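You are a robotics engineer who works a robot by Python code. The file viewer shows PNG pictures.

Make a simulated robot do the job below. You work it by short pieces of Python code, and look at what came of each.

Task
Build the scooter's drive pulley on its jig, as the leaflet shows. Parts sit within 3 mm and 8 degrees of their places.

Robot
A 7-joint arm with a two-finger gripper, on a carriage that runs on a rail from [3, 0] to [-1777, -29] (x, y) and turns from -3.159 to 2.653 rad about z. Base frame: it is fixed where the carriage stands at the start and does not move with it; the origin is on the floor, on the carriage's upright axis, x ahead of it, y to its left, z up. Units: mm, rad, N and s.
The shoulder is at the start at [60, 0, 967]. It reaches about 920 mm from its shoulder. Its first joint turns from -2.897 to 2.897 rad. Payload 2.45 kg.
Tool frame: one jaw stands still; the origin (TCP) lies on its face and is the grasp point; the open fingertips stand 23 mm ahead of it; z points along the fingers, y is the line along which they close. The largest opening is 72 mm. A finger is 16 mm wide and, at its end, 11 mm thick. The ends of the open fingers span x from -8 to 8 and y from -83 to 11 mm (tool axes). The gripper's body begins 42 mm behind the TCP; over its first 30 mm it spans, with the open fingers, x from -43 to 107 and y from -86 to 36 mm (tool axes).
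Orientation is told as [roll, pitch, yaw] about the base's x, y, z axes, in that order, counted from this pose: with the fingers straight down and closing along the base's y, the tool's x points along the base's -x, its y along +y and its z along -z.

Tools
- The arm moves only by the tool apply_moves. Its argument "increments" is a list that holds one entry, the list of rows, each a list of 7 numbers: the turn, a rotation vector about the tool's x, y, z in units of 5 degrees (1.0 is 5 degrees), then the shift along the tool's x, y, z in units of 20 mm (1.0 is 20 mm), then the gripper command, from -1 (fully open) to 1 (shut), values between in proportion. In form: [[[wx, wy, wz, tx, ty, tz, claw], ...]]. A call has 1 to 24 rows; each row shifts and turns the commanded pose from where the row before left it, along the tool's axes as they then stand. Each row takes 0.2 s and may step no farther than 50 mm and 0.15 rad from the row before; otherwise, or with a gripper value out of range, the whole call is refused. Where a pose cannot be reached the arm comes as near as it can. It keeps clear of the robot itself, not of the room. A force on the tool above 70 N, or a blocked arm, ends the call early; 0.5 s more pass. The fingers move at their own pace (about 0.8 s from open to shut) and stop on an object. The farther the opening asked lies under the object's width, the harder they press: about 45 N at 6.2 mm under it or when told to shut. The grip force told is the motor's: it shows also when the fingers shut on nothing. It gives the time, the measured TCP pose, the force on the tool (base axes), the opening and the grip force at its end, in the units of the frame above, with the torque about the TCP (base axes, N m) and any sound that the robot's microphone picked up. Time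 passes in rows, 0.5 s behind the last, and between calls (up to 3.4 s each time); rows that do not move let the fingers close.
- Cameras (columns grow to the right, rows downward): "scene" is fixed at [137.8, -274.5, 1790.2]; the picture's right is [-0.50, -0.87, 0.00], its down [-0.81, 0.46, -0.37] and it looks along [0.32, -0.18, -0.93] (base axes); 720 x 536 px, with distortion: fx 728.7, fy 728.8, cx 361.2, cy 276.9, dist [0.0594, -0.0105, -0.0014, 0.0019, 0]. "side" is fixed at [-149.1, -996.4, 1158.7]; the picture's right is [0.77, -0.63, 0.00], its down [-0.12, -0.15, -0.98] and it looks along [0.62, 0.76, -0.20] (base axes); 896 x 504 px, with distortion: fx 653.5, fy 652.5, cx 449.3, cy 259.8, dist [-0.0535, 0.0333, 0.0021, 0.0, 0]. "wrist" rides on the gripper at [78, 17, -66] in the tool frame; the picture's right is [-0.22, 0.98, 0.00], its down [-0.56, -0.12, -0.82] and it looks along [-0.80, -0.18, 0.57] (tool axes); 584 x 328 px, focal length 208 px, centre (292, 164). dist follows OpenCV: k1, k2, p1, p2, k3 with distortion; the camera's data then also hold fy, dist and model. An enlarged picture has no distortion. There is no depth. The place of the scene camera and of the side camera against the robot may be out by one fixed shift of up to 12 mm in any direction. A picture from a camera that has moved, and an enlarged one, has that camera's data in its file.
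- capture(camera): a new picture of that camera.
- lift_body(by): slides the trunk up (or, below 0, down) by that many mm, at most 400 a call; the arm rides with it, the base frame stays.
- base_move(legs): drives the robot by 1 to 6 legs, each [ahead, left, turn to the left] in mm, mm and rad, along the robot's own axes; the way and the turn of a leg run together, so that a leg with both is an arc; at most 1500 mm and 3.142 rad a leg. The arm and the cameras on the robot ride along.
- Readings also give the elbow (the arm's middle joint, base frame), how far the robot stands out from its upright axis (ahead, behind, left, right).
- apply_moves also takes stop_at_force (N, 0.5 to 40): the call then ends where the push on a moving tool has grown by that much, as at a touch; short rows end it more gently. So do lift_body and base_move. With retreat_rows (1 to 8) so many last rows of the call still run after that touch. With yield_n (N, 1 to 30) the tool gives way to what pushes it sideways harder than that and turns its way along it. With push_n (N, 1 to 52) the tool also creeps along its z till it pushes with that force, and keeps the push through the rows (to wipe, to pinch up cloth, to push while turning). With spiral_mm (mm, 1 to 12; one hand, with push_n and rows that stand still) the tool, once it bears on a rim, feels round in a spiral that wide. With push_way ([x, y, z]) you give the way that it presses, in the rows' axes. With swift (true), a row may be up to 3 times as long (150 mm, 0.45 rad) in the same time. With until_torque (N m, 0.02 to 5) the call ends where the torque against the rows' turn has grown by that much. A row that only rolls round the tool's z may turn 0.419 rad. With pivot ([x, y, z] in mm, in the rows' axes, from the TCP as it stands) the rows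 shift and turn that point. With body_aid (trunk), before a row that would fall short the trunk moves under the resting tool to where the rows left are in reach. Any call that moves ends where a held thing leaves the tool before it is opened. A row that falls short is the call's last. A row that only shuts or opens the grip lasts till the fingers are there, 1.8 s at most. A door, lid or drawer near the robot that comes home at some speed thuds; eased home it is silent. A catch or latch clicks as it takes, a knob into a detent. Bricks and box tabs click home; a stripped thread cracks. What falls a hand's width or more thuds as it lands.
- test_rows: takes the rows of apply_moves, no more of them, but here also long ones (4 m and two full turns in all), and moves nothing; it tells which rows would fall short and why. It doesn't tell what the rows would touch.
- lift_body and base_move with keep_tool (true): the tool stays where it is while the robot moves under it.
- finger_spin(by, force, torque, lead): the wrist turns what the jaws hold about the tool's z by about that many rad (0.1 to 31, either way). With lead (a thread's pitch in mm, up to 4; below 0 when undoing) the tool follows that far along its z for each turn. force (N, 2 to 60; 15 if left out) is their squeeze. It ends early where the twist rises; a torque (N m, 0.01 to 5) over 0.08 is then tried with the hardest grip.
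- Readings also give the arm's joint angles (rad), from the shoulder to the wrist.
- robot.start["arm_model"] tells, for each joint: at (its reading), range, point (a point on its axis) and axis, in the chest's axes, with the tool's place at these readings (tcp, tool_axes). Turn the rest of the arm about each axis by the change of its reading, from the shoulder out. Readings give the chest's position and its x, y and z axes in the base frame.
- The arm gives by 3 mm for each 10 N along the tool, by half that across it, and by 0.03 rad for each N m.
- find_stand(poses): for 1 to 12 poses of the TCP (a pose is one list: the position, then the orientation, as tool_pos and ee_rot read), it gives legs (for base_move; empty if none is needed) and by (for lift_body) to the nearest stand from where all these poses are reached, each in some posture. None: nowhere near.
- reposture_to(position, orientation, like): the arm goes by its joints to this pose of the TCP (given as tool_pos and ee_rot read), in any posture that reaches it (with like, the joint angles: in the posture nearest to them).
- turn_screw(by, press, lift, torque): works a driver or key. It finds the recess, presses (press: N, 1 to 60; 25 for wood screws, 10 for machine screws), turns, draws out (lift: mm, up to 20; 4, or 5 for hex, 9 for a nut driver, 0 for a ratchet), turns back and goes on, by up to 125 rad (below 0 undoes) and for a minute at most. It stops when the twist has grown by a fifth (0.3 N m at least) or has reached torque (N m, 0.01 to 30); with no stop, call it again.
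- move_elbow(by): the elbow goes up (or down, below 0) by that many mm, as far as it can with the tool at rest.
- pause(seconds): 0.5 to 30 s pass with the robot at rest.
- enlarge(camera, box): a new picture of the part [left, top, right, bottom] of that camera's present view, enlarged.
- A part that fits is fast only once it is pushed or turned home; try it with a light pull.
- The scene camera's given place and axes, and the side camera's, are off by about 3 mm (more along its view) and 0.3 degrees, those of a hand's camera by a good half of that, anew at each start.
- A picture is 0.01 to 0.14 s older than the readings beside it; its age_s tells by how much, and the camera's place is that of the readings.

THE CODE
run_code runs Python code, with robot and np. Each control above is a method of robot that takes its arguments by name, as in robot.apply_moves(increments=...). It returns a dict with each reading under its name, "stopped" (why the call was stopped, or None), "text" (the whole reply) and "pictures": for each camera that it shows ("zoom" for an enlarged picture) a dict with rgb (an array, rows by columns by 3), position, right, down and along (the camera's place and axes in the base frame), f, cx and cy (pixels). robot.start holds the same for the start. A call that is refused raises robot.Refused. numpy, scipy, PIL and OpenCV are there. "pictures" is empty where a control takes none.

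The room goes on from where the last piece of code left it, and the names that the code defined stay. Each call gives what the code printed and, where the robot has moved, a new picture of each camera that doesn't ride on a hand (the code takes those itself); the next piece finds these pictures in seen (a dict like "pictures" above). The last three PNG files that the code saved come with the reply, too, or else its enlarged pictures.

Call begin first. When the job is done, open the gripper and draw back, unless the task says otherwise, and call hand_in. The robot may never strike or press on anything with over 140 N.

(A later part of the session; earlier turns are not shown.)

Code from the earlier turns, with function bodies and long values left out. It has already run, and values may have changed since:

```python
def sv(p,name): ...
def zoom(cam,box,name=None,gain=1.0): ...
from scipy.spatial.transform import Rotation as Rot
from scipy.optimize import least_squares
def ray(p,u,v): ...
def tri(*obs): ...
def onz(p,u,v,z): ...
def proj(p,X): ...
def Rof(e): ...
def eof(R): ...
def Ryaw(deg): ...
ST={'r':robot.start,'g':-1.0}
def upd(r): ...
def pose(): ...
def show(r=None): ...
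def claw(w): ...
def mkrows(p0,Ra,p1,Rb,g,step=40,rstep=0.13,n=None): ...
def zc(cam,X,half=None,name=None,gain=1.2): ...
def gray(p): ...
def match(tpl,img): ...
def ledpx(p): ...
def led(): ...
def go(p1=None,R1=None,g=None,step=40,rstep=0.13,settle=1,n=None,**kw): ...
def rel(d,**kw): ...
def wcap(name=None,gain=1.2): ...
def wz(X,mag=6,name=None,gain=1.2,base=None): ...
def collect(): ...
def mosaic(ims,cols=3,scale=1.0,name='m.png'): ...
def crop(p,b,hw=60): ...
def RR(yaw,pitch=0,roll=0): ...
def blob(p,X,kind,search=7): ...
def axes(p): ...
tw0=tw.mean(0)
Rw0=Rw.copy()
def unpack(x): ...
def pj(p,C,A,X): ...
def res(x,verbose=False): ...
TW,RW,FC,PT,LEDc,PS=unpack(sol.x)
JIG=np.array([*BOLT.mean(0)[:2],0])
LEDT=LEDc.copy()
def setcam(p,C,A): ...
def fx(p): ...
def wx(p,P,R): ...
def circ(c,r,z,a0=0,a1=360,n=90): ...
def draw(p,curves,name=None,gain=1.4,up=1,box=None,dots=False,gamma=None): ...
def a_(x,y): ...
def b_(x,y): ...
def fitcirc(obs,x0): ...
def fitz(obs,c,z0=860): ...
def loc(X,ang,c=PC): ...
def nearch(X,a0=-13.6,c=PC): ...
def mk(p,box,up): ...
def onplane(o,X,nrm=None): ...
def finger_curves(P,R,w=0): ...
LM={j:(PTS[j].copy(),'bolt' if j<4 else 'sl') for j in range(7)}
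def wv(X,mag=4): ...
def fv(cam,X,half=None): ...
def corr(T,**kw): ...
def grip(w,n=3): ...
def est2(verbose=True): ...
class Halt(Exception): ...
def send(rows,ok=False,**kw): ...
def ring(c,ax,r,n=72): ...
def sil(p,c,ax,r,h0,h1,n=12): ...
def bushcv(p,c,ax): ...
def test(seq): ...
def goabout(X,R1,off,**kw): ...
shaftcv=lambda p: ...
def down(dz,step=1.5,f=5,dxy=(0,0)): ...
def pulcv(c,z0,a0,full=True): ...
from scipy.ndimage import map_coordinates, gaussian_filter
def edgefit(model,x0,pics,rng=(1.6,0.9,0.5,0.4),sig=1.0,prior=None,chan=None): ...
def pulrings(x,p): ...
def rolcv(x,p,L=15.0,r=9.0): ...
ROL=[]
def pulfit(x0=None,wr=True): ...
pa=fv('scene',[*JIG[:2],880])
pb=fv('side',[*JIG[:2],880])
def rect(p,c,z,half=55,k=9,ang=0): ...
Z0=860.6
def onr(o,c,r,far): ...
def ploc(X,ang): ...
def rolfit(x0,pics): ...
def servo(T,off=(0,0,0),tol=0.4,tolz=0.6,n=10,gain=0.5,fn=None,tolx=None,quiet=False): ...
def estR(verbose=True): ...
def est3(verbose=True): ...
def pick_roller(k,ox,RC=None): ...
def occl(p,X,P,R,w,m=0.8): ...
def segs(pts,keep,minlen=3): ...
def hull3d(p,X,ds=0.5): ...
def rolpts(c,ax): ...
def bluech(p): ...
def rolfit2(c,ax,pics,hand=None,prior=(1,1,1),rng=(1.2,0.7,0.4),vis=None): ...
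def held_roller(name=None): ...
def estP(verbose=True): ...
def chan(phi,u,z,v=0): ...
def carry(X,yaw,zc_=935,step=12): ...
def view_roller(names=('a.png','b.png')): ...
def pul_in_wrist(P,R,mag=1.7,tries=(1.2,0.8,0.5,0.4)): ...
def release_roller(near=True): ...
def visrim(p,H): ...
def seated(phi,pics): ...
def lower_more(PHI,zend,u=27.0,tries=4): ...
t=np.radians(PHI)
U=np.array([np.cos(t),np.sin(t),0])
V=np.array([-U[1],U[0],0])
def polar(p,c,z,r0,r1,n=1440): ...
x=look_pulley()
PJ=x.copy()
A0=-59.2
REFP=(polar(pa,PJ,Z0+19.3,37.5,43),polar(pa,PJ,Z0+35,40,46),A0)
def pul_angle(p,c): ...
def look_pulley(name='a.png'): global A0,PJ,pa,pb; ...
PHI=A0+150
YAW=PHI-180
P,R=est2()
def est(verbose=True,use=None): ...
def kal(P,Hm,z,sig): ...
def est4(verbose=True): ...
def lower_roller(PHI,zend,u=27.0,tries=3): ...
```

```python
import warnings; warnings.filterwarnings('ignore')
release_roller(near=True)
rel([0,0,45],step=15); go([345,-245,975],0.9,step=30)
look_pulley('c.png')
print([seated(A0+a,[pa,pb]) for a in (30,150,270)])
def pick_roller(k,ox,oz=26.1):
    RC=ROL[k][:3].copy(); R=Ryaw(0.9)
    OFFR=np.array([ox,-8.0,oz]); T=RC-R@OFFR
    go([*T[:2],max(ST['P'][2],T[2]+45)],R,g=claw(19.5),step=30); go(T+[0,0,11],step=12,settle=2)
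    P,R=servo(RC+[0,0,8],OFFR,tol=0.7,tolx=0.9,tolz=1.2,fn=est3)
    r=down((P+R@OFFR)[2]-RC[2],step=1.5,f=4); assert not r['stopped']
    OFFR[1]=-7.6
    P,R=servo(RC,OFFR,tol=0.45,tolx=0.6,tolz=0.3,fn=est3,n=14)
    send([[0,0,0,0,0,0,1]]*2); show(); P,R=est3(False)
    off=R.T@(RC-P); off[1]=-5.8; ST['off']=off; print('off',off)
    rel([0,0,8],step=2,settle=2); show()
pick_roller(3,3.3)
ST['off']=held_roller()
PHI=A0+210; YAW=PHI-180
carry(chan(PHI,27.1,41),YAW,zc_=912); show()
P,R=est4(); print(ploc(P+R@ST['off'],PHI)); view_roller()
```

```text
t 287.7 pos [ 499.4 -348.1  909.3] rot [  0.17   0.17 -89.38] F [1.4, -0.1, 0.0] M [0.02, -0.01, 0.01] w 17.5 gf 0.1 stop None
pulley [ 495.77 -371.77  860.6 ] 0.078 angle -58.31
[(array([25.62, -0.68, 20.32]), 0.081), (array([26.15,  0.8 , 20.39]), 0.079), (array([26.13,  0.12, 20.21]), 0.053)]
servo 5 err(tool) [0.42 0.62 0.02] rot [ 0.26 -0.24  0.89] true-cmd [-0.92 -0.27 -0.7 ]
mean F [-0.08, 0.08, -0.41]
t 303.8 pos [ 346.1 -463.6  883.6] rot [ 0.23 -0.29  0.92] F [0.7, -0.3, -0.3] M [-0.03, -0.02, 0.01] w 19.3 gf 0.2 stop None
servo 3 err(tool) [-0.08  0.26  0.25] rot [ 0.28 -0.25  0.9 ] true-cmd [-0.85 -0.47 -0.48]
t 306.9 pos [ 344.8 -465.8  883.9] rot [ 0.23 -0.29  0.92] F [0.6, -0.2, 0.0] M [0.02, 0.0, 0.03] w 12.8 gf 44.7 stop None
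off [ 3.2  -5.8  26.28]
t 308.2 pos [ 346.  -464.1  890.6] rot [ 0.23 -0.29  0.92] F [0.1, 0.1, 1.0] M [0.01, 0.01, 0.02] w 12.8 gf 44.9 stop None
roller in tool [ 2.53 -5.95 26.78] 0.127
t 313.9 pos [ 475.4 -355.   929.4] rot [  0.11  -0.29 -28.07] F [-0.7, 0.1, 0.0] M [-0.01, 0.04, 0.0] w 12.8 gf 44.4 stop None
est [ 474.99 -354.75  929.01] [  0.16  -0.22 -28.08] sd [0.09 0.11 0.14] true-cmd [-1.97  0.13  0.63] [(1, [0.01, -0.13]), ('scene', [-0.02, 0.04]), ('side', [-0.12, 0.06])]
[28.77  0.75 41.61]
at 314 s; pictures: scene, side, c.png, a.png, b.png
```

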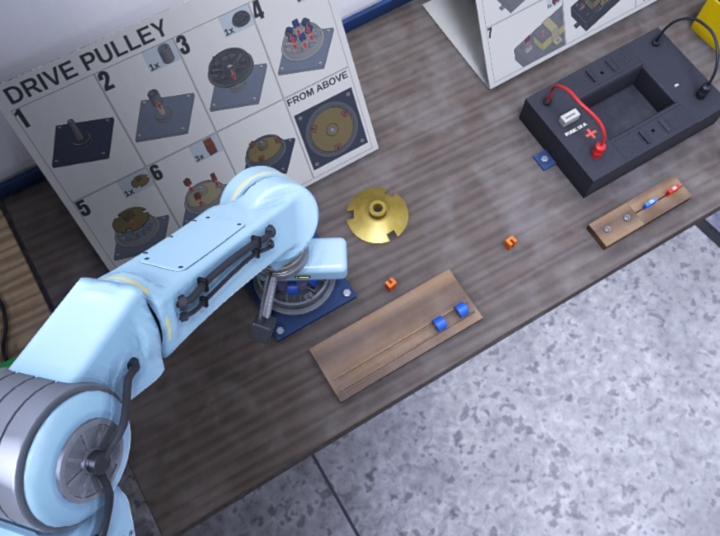

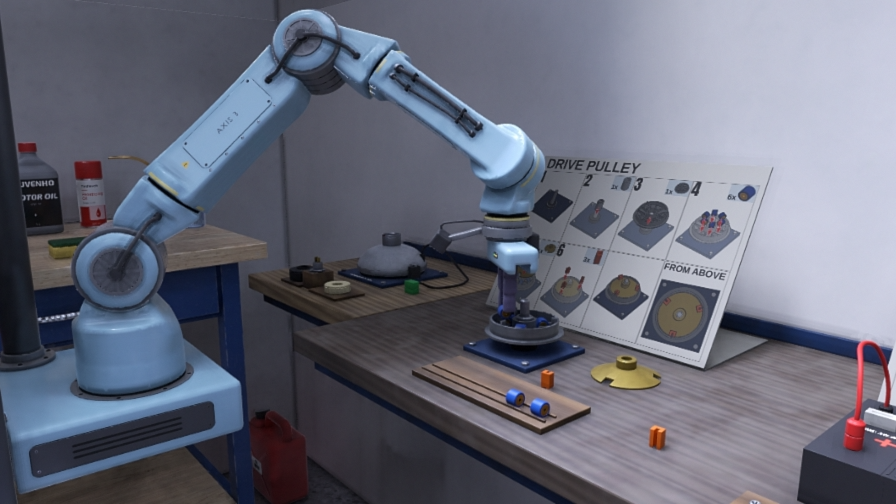

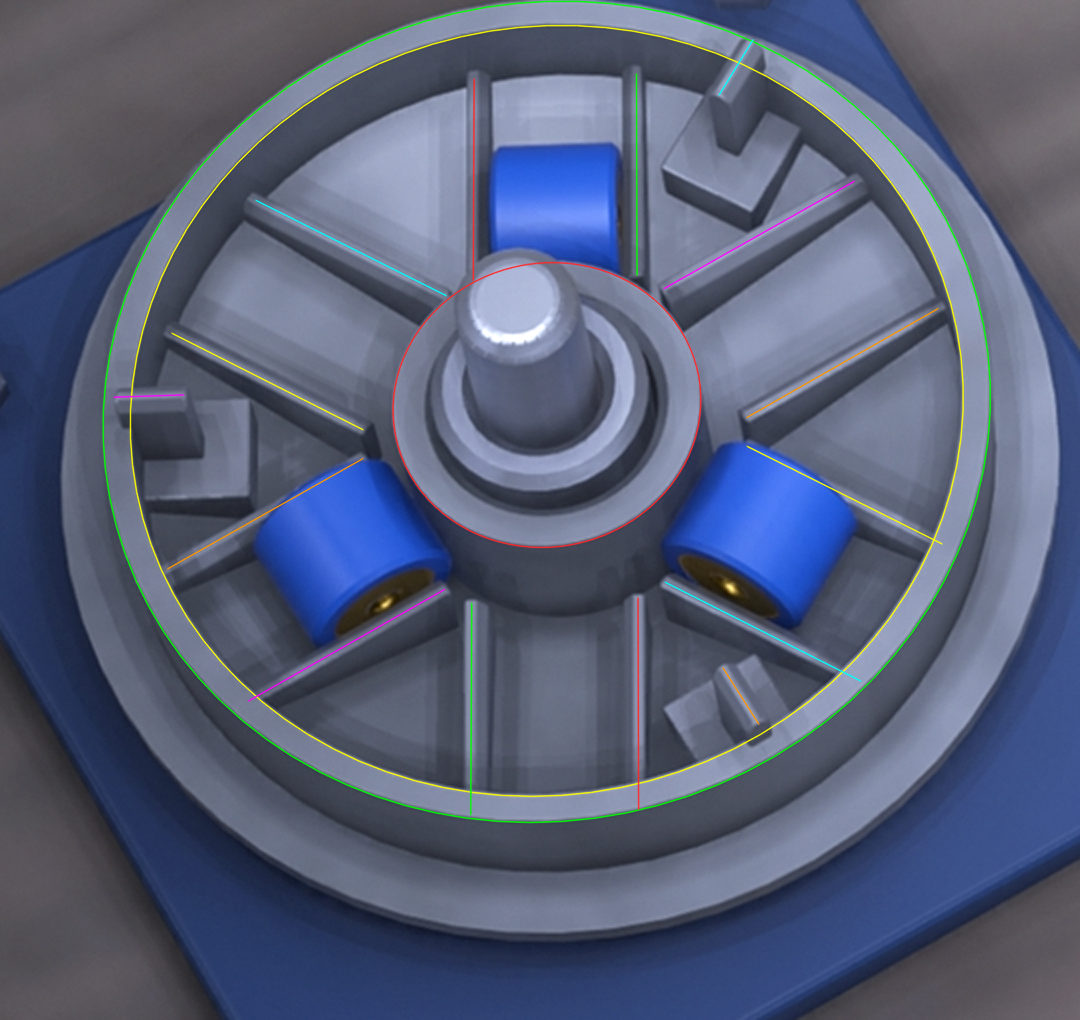

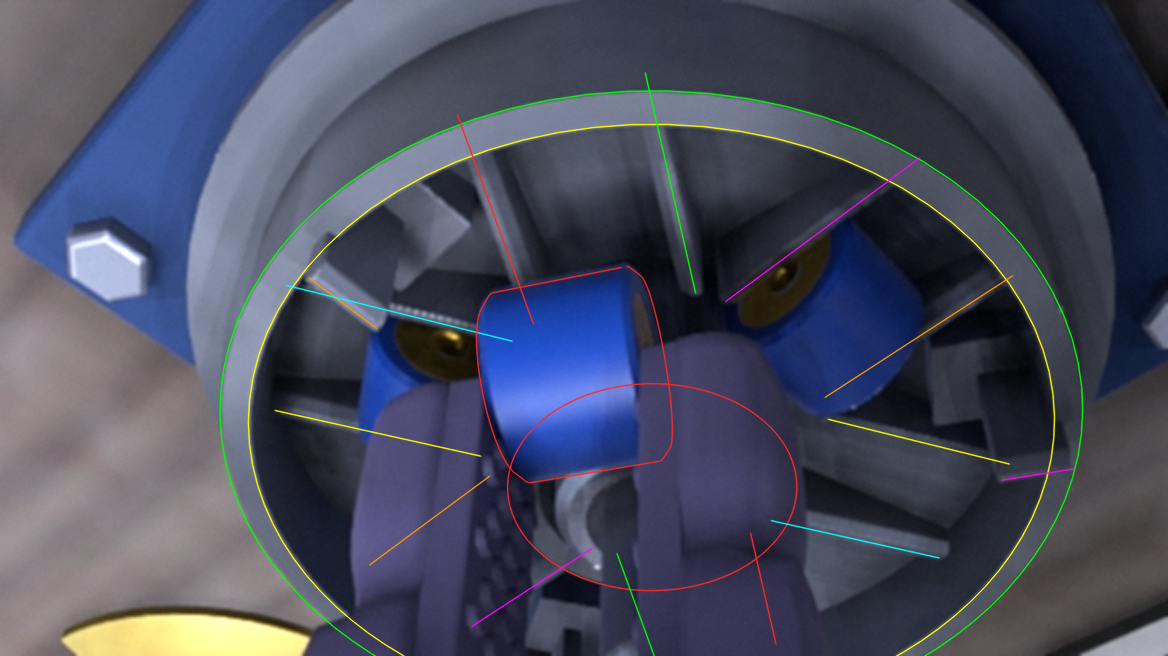

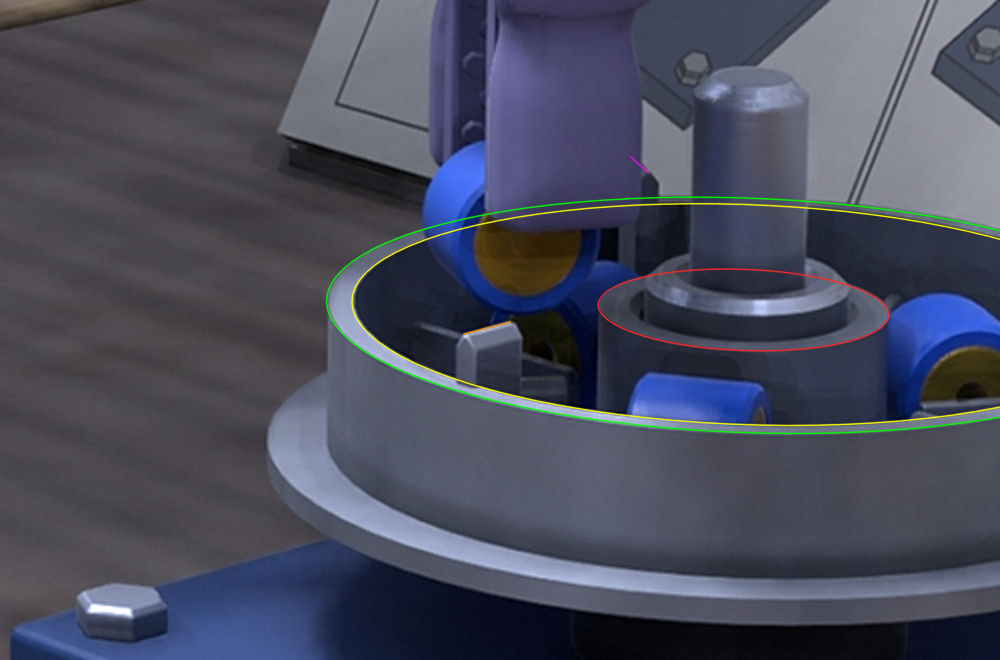

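```python
q,r=lower_roller(PHI,25.9,26.8)
view_roller()
```

```text
servo 3 err(tool) [-0.02  0.68 -0.7 ] rot [  0.15  -0.16 -28.57] true-cmd [-2.52  0.13  0.01]
mean F [-0.47, 0.35, -0.24]
t 318.1 pos [ 479.8 -356.9  917.6] rot [  0.11  -0.17 -28.59] F [0.1, 0.3, -0.4] M [0.03, 0.03, 0.03] w 12.8 gf 44.5 stop None
servo 4 err(tool) [-0.48  0.28 -0.59] rot [  0.15  -0.18 -28.61] true-cmd [-1.54 -0.05 -0.85]
mean F [0.36, -0.37, -0.46]
t 322.6 pos [ 477.4 -355.7  914.4] rot [  0.11  -0.17 -28.59] F [0.4, -0.3, -0.5] M [-0.02, 0.0, 0.06] w 12.7 gf 45.2 stop None
est [ 477.06 -355.33  914.13] [  0.17  -0.15 -28.63] sd [0.09 0.11 0.13] true-cmd [-1.07 -0.29 -0.02] [(1, [0.01, -0.07]), ('scene', [-0.03, -0.01]), ('side', [-0.04, 0.06])]
roller at [26.76  0.25 26.73]
at 323 s; pictures: scene, side, a.png, b.png
```

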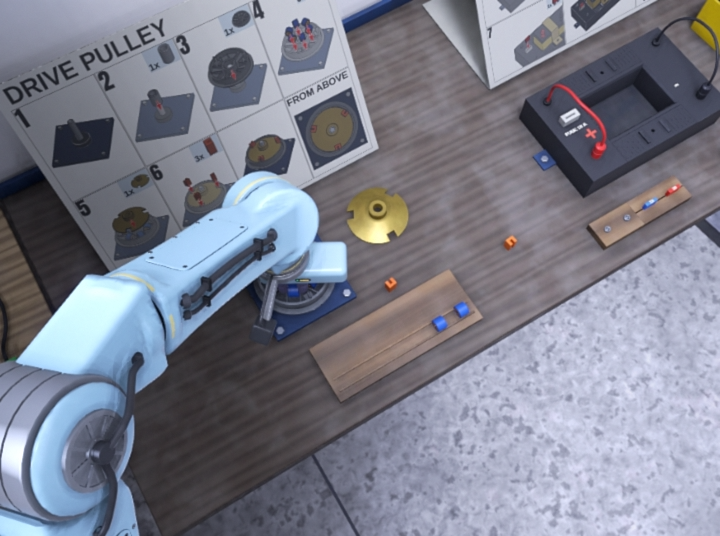

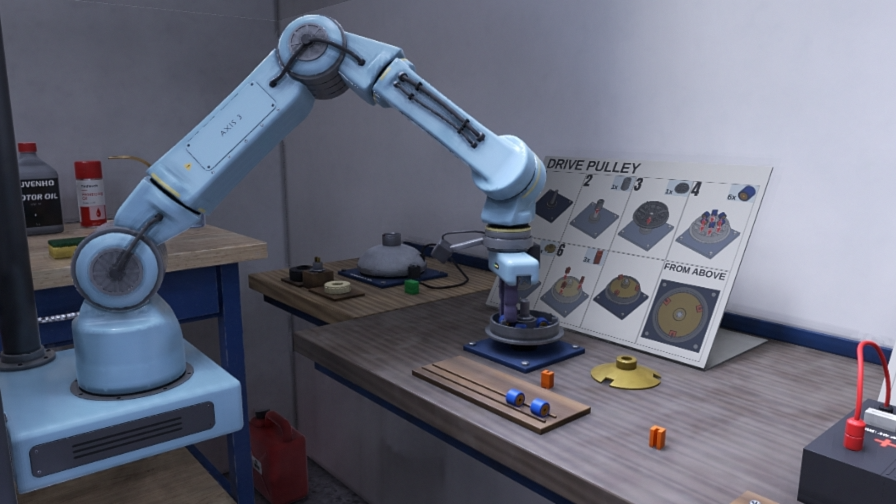

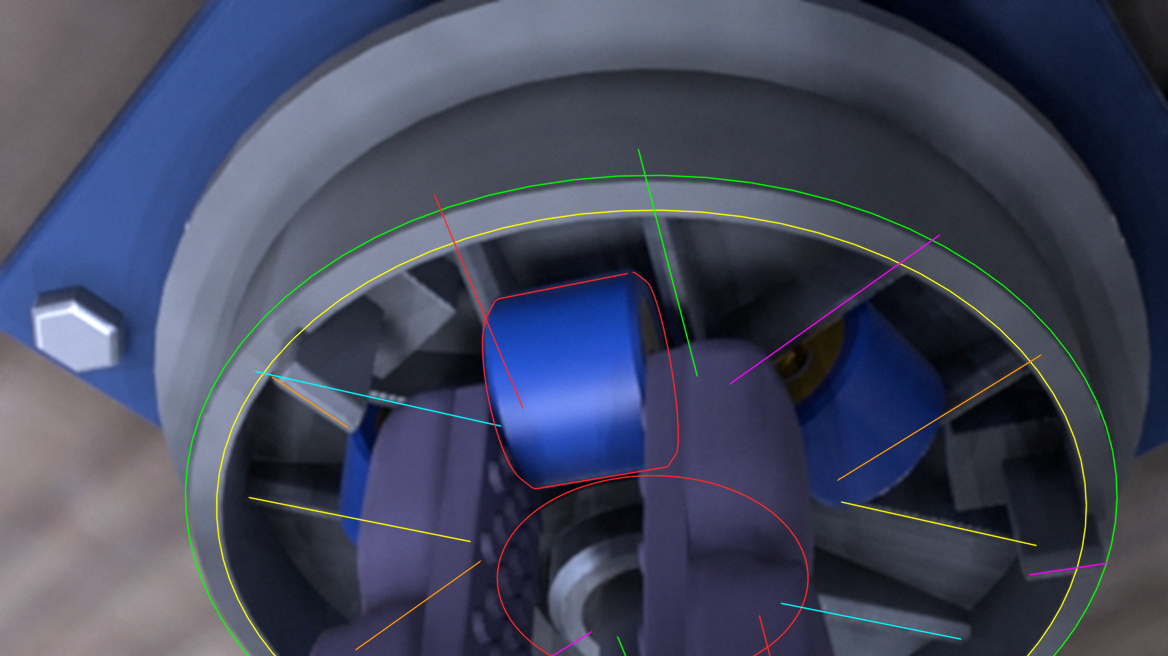

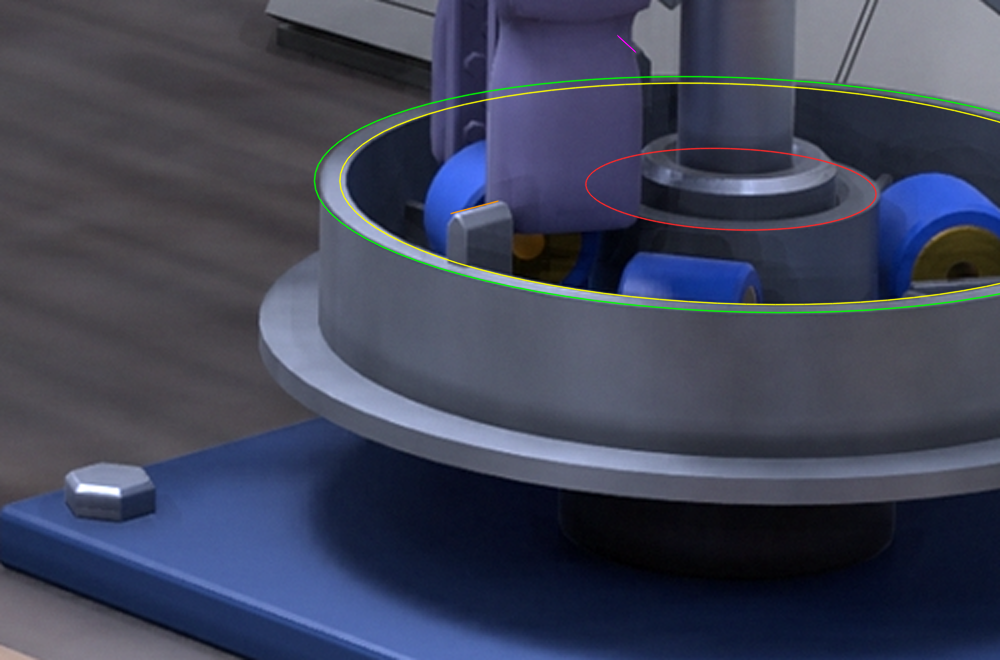

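```python
def trim(PHI,u,z,bias=0.3,n=6):
    """small trims before letting go; bias is toward the fixed jaw"""
    for i in range(n):
        P,R=est4(False); c=P+R@ST['off']; e=chan(PHI,u,z)+R[:,1]*bias-c; et=R.T@e; print('trim',ploc(c,PHI),et)
        if abs(et[0])<0.6 and abs(et[1])<0.4 and -0.5<e[2]<0.8: break
        if i<n-1: rel(e*0.55,settle=2,stop_at_force=4,ok=True)
trim(PHI,26.6,25.8)
release_roller(near=True)
rel([0,0,45],step=15); go([345,-245,975],0.9,step=30)
look_pulley('c.png')
print([seated(A0+a,[pa,pb]) for a in (30,150,210,270)])
```

```text
trim [26.77  0.25 26.73] [-0.16  0.55  0.94]
trim [26.78  0.23 25.63] [-0.18  0.53 -0.17]
trim [26.75  0.22 25.65] [-0.15  0.52 -0.15]
trim [26.76 -0.72 25.61] [-0.16 -0.42 -0.19]
trim [26.02 -0.74 26.35] [ 0.58 -0.44  0.54]
trim [26.04 -0.73 26.  ] [ 0.56 -0.43  0.2 ]
t 327.6 pos [ 478.6 -355.1  912.7] rot [  0.    -0.29 -28.59] F [0.7, -0.5, -0.3] M [-0.04, -0.01, -0.01] w 17.6 gf 0.4 stop None
pulley [ 496.18 -371.95  860.6 ] 0.076 angle -58.61
[(array([25.62, -0.73, 20.35]), 0.074), (array([26.14,  0.8 , 20.38]), 0.096), (array([26.27,  0.14, 20.35]), 0.054), (array([26.13,  0.1 , 20.21]), 0.048)]
at 333 s; pictures: scene, side, c.png
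```

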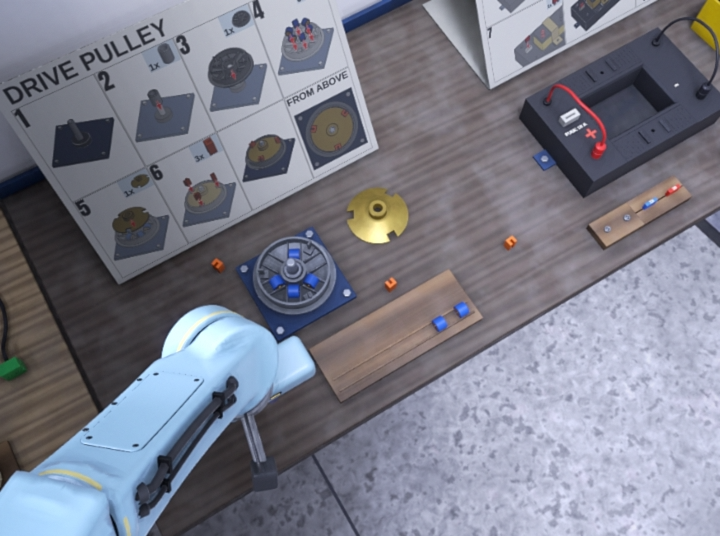

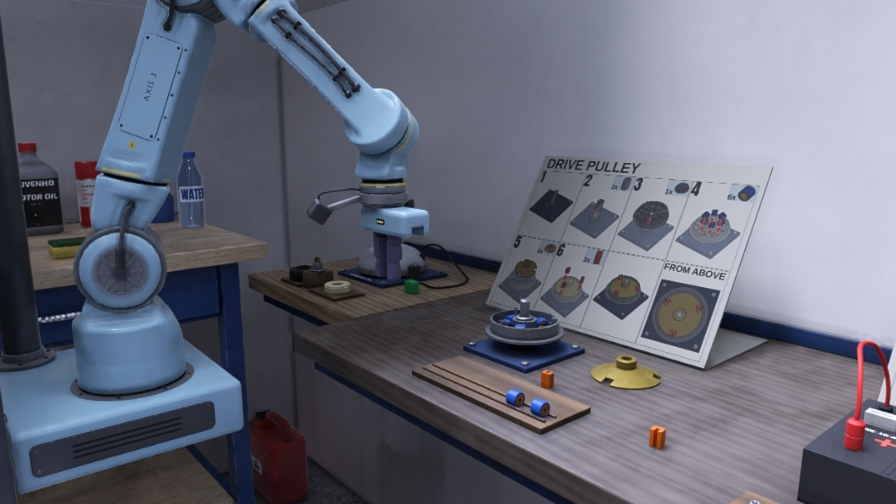

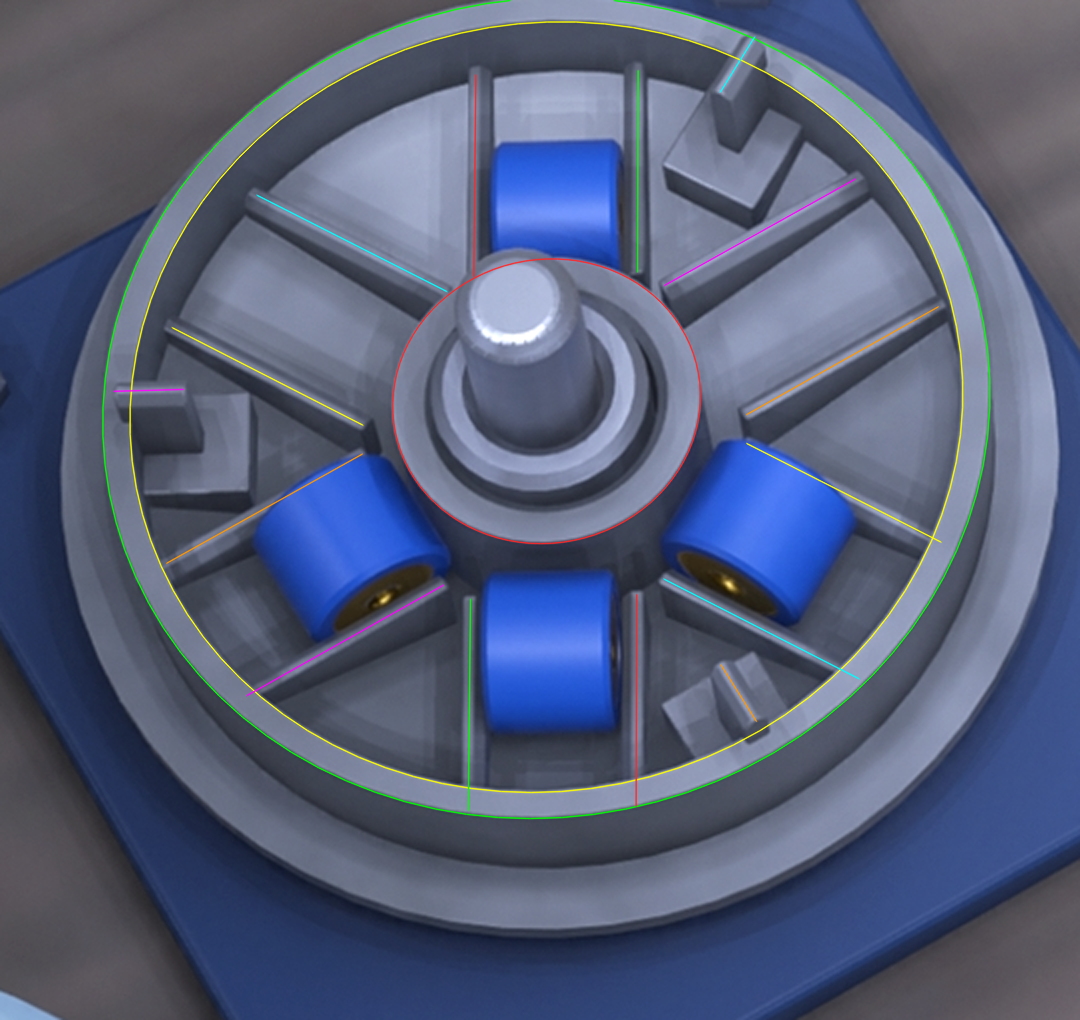

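```python
for k in (4,5):
    ps=[fv('scene',ROL[k][:3]),fv('side',ROL[k][:3])]; ax=np.array([-0.016,1,0]); c=ROL[k][:3].copy()
    for it in range(2): c,e,m=rolfit2(c,ax,ps,prior=(2,2,2))
    print(k,c,e,ROL[k][:3]); ROL[k][:3]=c
pick_roller(4,-3.0)
ST['off']=held_roller('c.png')
PHI=A0+90; YAW=PHI
carry(chan(PHI,27.1,41),YAW,zc_=934); show()
q,r=lower_roller(PHI,25.9,27.0)
view_roller()
```

```text
4 [ 343.09 -508.6   857.51] 0.09781264753442248 [ 343.15 -507.94  857.39]
5 [ 345.17 -543.77  856.92] 0.14035082801531096 [ 344.79 -544.16  857.14]
servo 2 err(tool) [-0.48  0.68 -0.29] rot [ 0.14 -0.15  1.12] true-cmd [-1.17  0.04 -0.72]
mean F [-0.08, -0.15, 0.17]
t 340.2 pos [ 339.8 -500.6  883.5] rot [ 0.17 -0.17  1.15] F [-0.5, 0.4, -0.5] M [-0.03, 0.0, 0.03] w 19.4 gf 0.0 stop None
servo 0 err(tool) [-0.21 -0.23  0.29] rot [ 0.19 -0.15  1.07] true-cmd [-0.91  0.53 -0.43]
t 341.2 pos [ 339.8 -500.6  883.6] rot [ 0.17 -0.17  1.15] F [-0.2, -0.7, 0.8] M [0.0, 0.01, 0.0] w 12.9 gf 44.9 stop None
off [-3.25 -5.8  26.46]
t 342.5 pos [ 339.1 -501.6  892.1] rot [ 0.17 -0.17  1.15] F [-0.3, -0.2, 0.0] M [0.0, 0.0, -0.01] w 12.9 gf 44.8 stop None
roller in tool [-3.93 -5.67 27.26] 0.13
t 350.6 pos [ 512.2 -356.   928.8] rot [ 0.34 -0.06 31.34] F [0.1, 0.7, 0.0] M [0.03, -0.02, -0.01] w 12.9 gf 44.6 stop None
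servo 0 err(tool) [0.08 0.12 0.95] rot [ 0.29 -0.04 31.28] true-cmd [ 0.11 -0.23 -0.03]
mean F [0.2, 0.18, 0.01]
t 352.8 pos [ 513.8 -355.9  916.7] rot [ 0.34 -0.06 31.34] F [0.5, 0.7, 0.0] M [0.02, -0.02, -0.01] w 12.9 gf 44.3 stop None
servo 0 err(tool) [ 0.33  0.23 -0.14] rot [ 0.26 -0.09 31.31] true-cmd [ 0.34 -0.19 -0.58]
mean F [-0.39, 0.37, 0.05]
t 354.6 pos [ 511.8 -356.2  913.7] rot [ 0.34 -0.06 31.34] F [0.0, 0.7, 0.6] M [0.02, 0.02, 0.0] w 12.9 gf 44.9 stop None
est [ 512.39 -355.94  914.11] [ 0.32 -0.06 31.32] sd [0.41 0.39 0.18] true-cmd [-0.62 -0.91 -0.25] [('side', [-0.01, 0.02])]
roller at [26.12 -0.31 26.22]
at 355 s; pictures: scene, side, c.png, a.png, b.png
```

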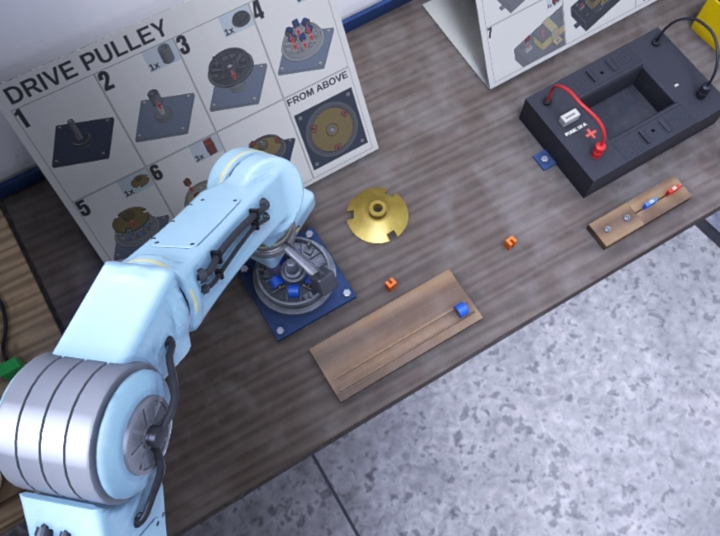

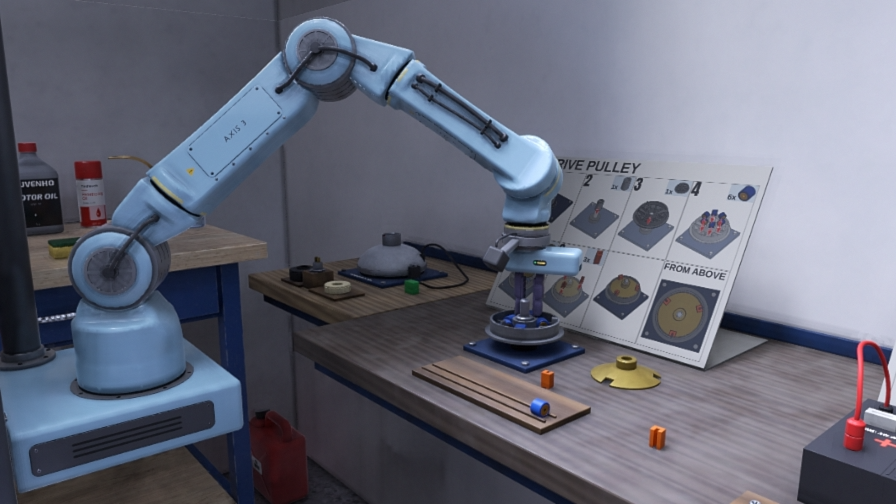

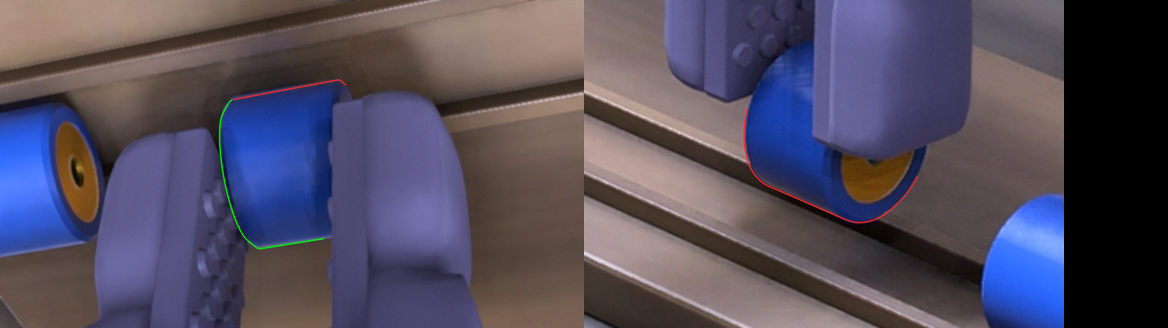

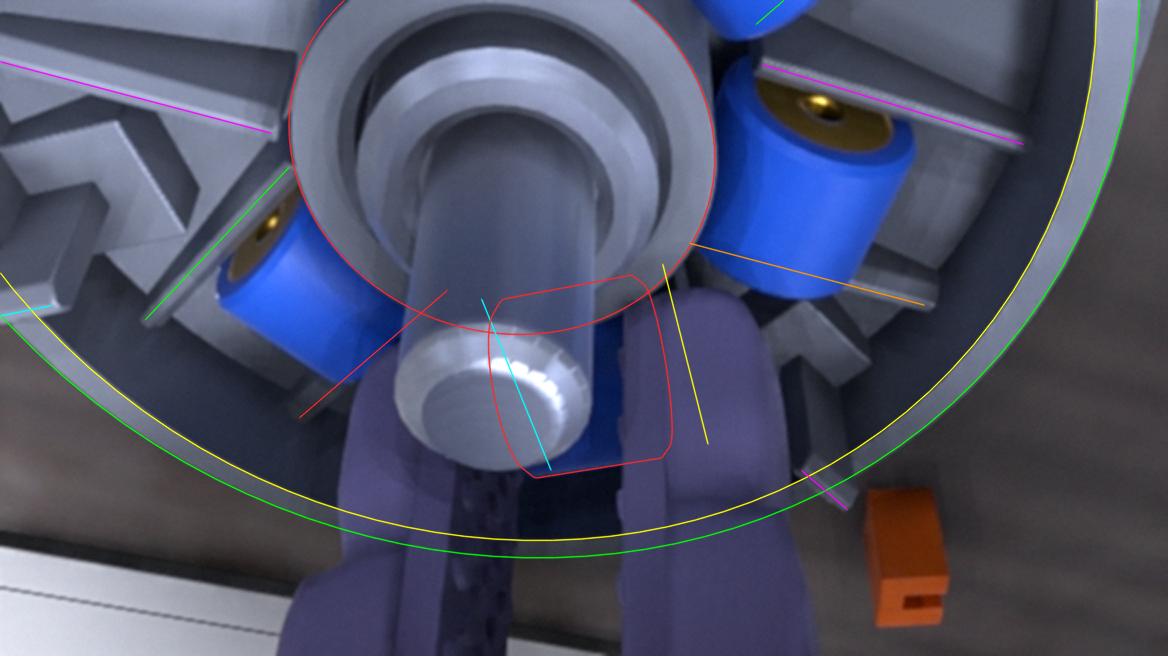

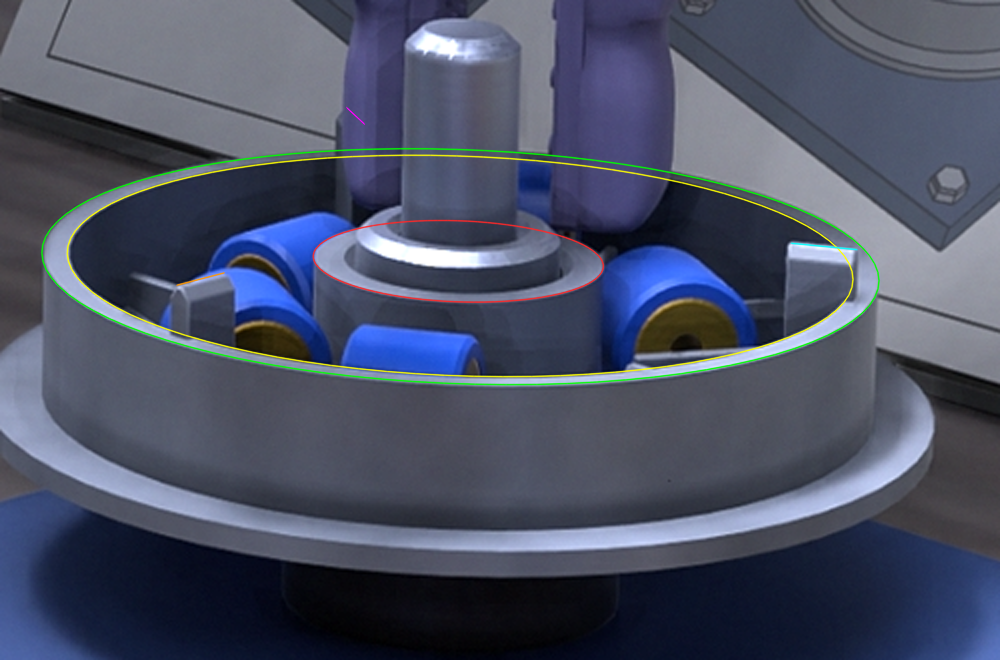

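```python
trim(PHI,27.1,26.0,bias=0.45,n=8)
release_roller(near=False)
rel([0,0,45],step=15); go([345,-245,975],0.9,step=30)
look_pulley('c.png')
print([seated(A0+a,[pa,pb]) for a in (30,90,150,210,270)])
test([([345,-540,890],Ryaw(0.9)),([345,-540,940],Ryaw(0.9)),([491,-396,940],Ryaw(91.4)),([491,-396,912],Ryaw(91.4))])
k=5; ps=[fv('scene',ROL[k][:3]),fv('side',ROL[k][:3])]
mosaic([draw(ps[0],[hull3d(ps[0],rolpts(ROL[k][:3],ax))],gain=1.1,up=3,box=[280,190,440,350]),draw(ps[1],[hull3d(ps[1],rolpts(ROL[k][:3],ax))],gain=1.1,up=3,box=[368,173,528,333])],2,1,'a.png')
```

```text
trim [26.13 -0.31 26.22] [-0.97  0.76  0.23]
trim [26.44  0.89 26.21] [-0.66 -0.44  0.21]
trim [27.43  0.1  26.  ] [ 0.33  0.35 -0.  ]
t 357.0 pos [ 513.  -355.1  913. ] rot [ 0.34 -0.06 31.34] F [-0.5, -0.3, 0.3] M [0.01, 0.0, -0.01] w 17.7 gf 0.0 stop None
pulley [ 496.1  -371.83  860.6 ] 0.077 angle -58.23
[(array([25.6 , -0.71, 20.34]), 0.077), (array([25.65,  0.5 , 20.35]), 0.04), (array([26.1 ,  0.78, 20.38]), 0.076), (array([26.24,  0.15, 20.29]), 0.051), (array([26.13,  0.11, 20.18]), 0.043)]
every row is in reach
at 362 s; pictures: scene, side, c.png, a.png
```

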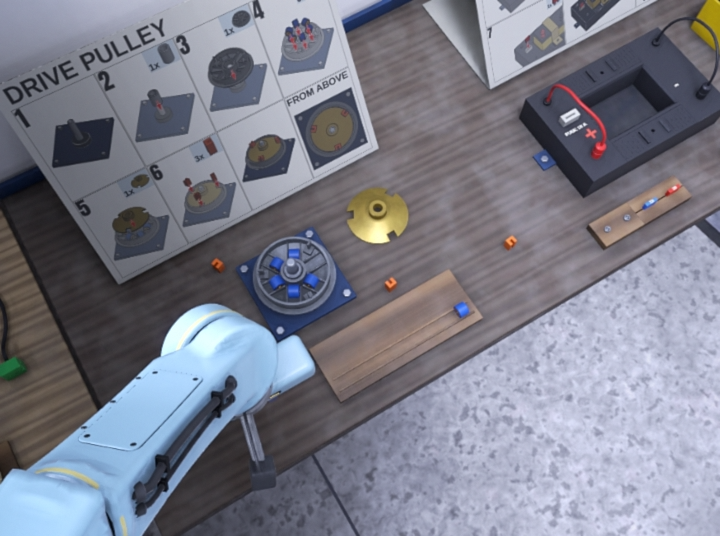

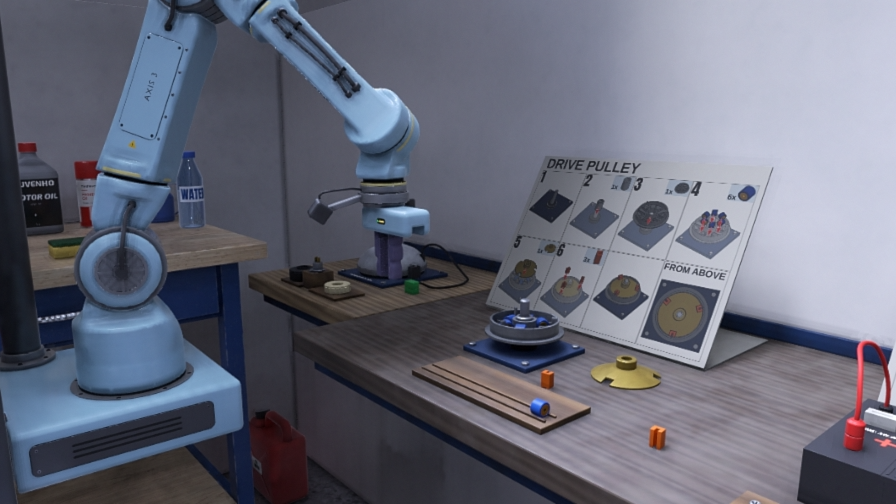

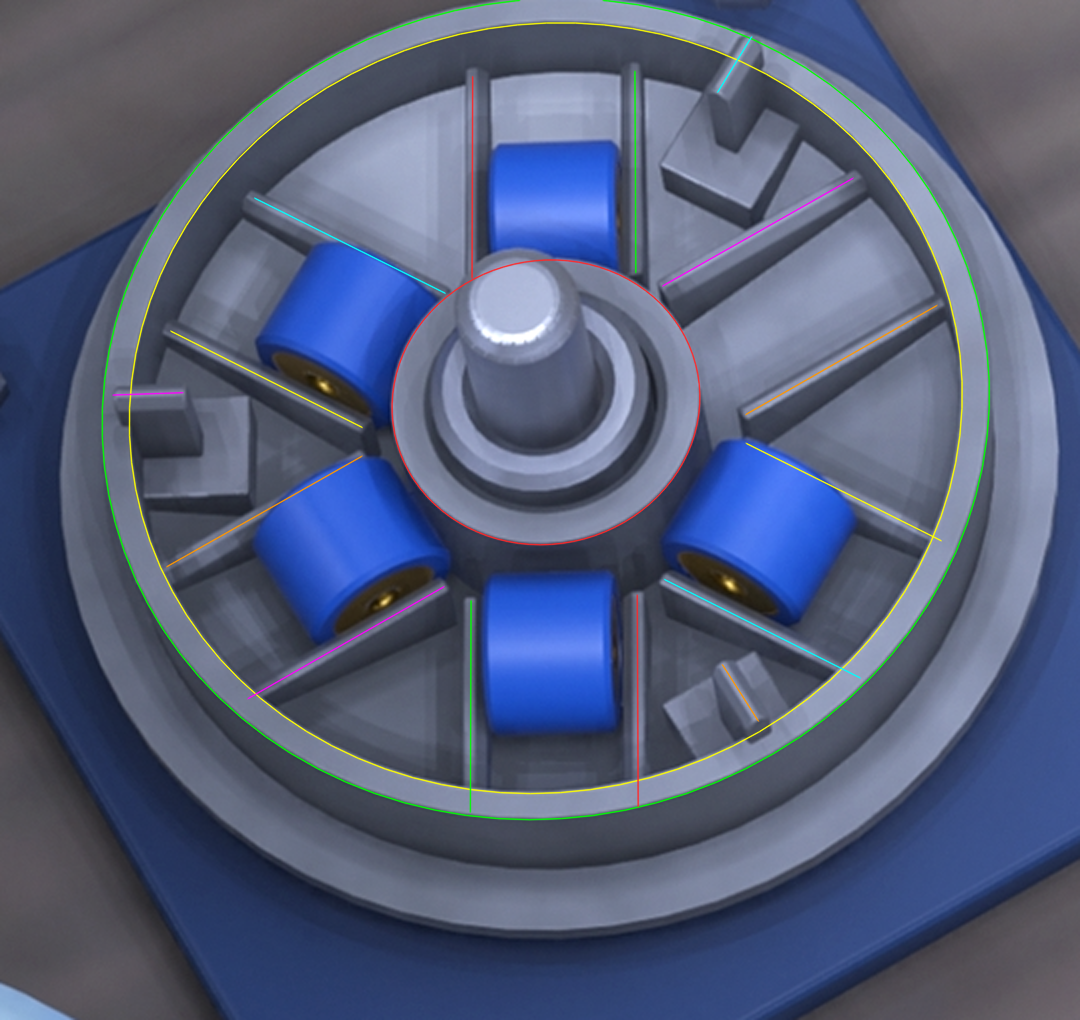

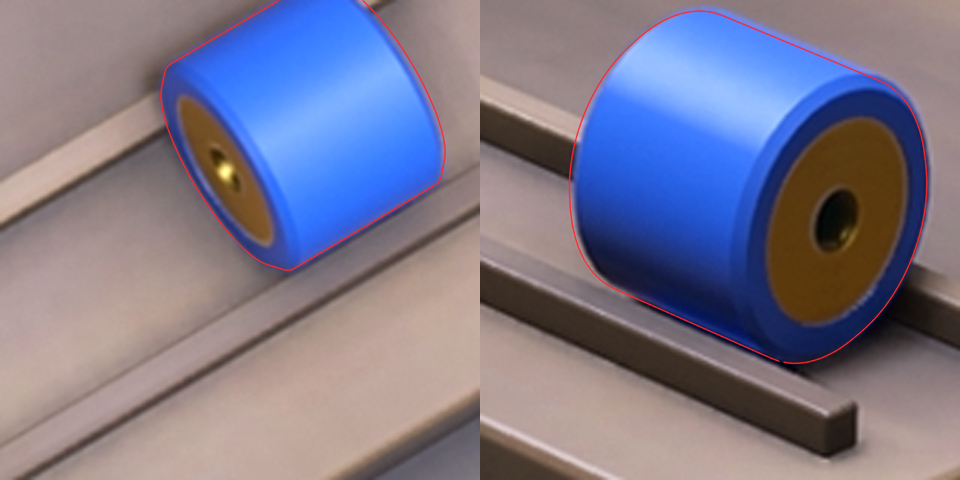

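```python
ROL[5][2]=857.3
pick_roller(5,3.4,oz=25.9)
ST['off']=held_roller('c.png')
PHI=A0+330; YAW=PHI-180
carry(chan(PHI,27.1,41),YAW,zc_=912); show(); print(ST['r']['joint angles'])
q,r=lower_roller(PHI,25.9,26.9)
view_roller()
```

```text
servo 1 err(tool) [0.6  0.05 0.98] rot [ 0.17 -0.37  0.98] true-cmd [-1.25 -0.42 -1.56]
mean F [0.01, -0.1, 0.23]
t 369.1 pos [ 349.4 -536.8  883.2] rot [ 0.17 -0.34  0.92] F [0.4, 0.1, 0.5] M [-0.02, -0.04, 0.02] w 19.1 gf 0.0 stop None
servo 13 err(tool) [-0.09  0.23 -0.44] rot [ 0.19 -0.37  0.94] true-cmd [-0.84 -0.19 -1.12]
t 379.4 pos [ 348.4 -537.   883.6] rot [ 0.17 -0.34  0.92] F [0.1, -0.6, -0.2] M [0.0, -0.01, 0.02] w 12.8 gf 44.5 stop None
off [ 3.29 -5.8  25.33]
t 380.7 pos [ 347.9 -537.5  890.4] rot [ 0.17 -0.34  0.92] F [0.5, -0.7, 0.2] M [0.0, 0.01, -0.02] w 12.8 gf 44.7 stop None
roller in tool [ 2.71 -5.9  25.56] 0.081
t 387.1 pos [ 489.5 -397.5  926.1] rot [-0.29  0.   91.39] F [-0.5, 0.1, -1.0] M [0.02, 0.01, -0.03] w 12.8 gf 44.7 stop None
[0.71, 0.705, -0.059, 1.443, -0.267, 1.164, -2.697]
servo 3 err(tool) [0.33 0.48 1.  ] rot [-0.2  -0.06 91.41] true-cmd [-0.76  0.79 -0.21]
mean F [0.01, -0.33, -0.24]
t 391.4 pos [ 492.  -397.7  917. ] rot [-0.29  0.   91.39] F [0.1, 0.4, -0.6] M [-0.03, 0.01, -0.03] w 12.8 gf 44.8 stop None
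servo 5 err(tool) [-0.12  0.25 -0.12] rot [-0.18 -0.07 91.38] true-cmd [-1.34 -0.63 -0.56]
STOP: stopped in row 7: the force on the tool changed by as much as was asked; the commanded pose now lies on the row's line, as far along as the tool got
t 396.7 pos [ 490.3 -396.8  913.8] rot [-0.29  0.   91.44] F [-0.4, -0.3, 0.5] M [0.0, 0.02, 0.0] w 12.8 gf 44.8 stop stopped in row 7: the force on the tool changed by as much as was asked; the commanded pose now lies on the row's line, as far along as the tool got
mean F None
t 396.7 pos [ 490.3 -396.8  913.8] rot [-0.29  0.   91.44] F [-0.4, -0.3, 0.5] M [0.0, 0.02, 0.0] w 12.8 gf 44.8 stop stopped in row 7: the force on the tool changed by as much as was asked; the commanded pose now lies on the row's line, as far along as the tool got
est [ 491.1  -396.06  913.85] [-0.22 -0.09 91.45] sd [0.18 0.15 0.18] true-cmd [-1.39 -0.39  0.05] [(2, [-0.0, -0.02]), ('side', [0.0, 0.04])]
roller at [26.77  0.22 27.71]
servo 13 err(tool) [-0.63 -0.02 -0.32] rot [-0.16  0.02 91.43] true-cmd [-0.59 -1.48 -0.65]
STOP: stopped in row 6: the force on the tool changed by as much as was asked; the commanded pose now lies on the row's line, as far along as the tool got
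t 407.5 pos [ 492.  -395.5  912.8] rot [-0.29  0.   91.39] F [-0.3, 0.2, -0.3] M [-0.02, -0.03, 0.03] w 12.8 gf 44.6 stop stopped in row 6: the force on the tool changed by as much as was asked; the commanded pose now lies on the row's line, as far along as the tool got
mean F None
t 407.5 pos [ 492.  -395.5  912.8] rot [-0.29  0.   91.39] F [-0.3, 0.2, -0.3] M [-0.02, -0.03, 0.03] w 12.8 gf 44.6 stop stopped in row 6: the force on the tool changed by as much as was asked; the commanded pose now lies on the row's line, as far along as the tool got
est [ 490.83 -395.75  913.69] [-0.17 -0.05 91.4 ] sd [0.19 0.15 0.19] true-cmd [-0.66 -0.46  0.89] [(2, [0.04, -0.07]), ('side', [0.01, 0.11])]
roller at [26.47 -0.06 27.54]
servo 1 err(tool) [ 0.33 -0.22  0.05] rot [-0.21 -0.05 91.42] true-cmd [-0.88 -0.34  1.24]
mean F [-0.01, -0.15, 0.51]
t 409.9 pos [ 490.2 -396.9  910.3] rot [-0.29  0.   91.39] F [-0.1, -0.4, 0.2] M [0.03, 0.02, -0.02] w 12.8 gf 44.5 stop None
est [ 490.53 -396.42  911.88] [-0.21 -0.04 91.44] sd [0.18 0.15 0.19] true-cmd [-1.   -0.91  1.07] [(2, [-0.01, -0.01]), ('side', [0.01, 0.1])]
roller at [27.13 -0.36 25.73]
at 410 s; pictures: scene, side, c.png, a.png, b.png
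```

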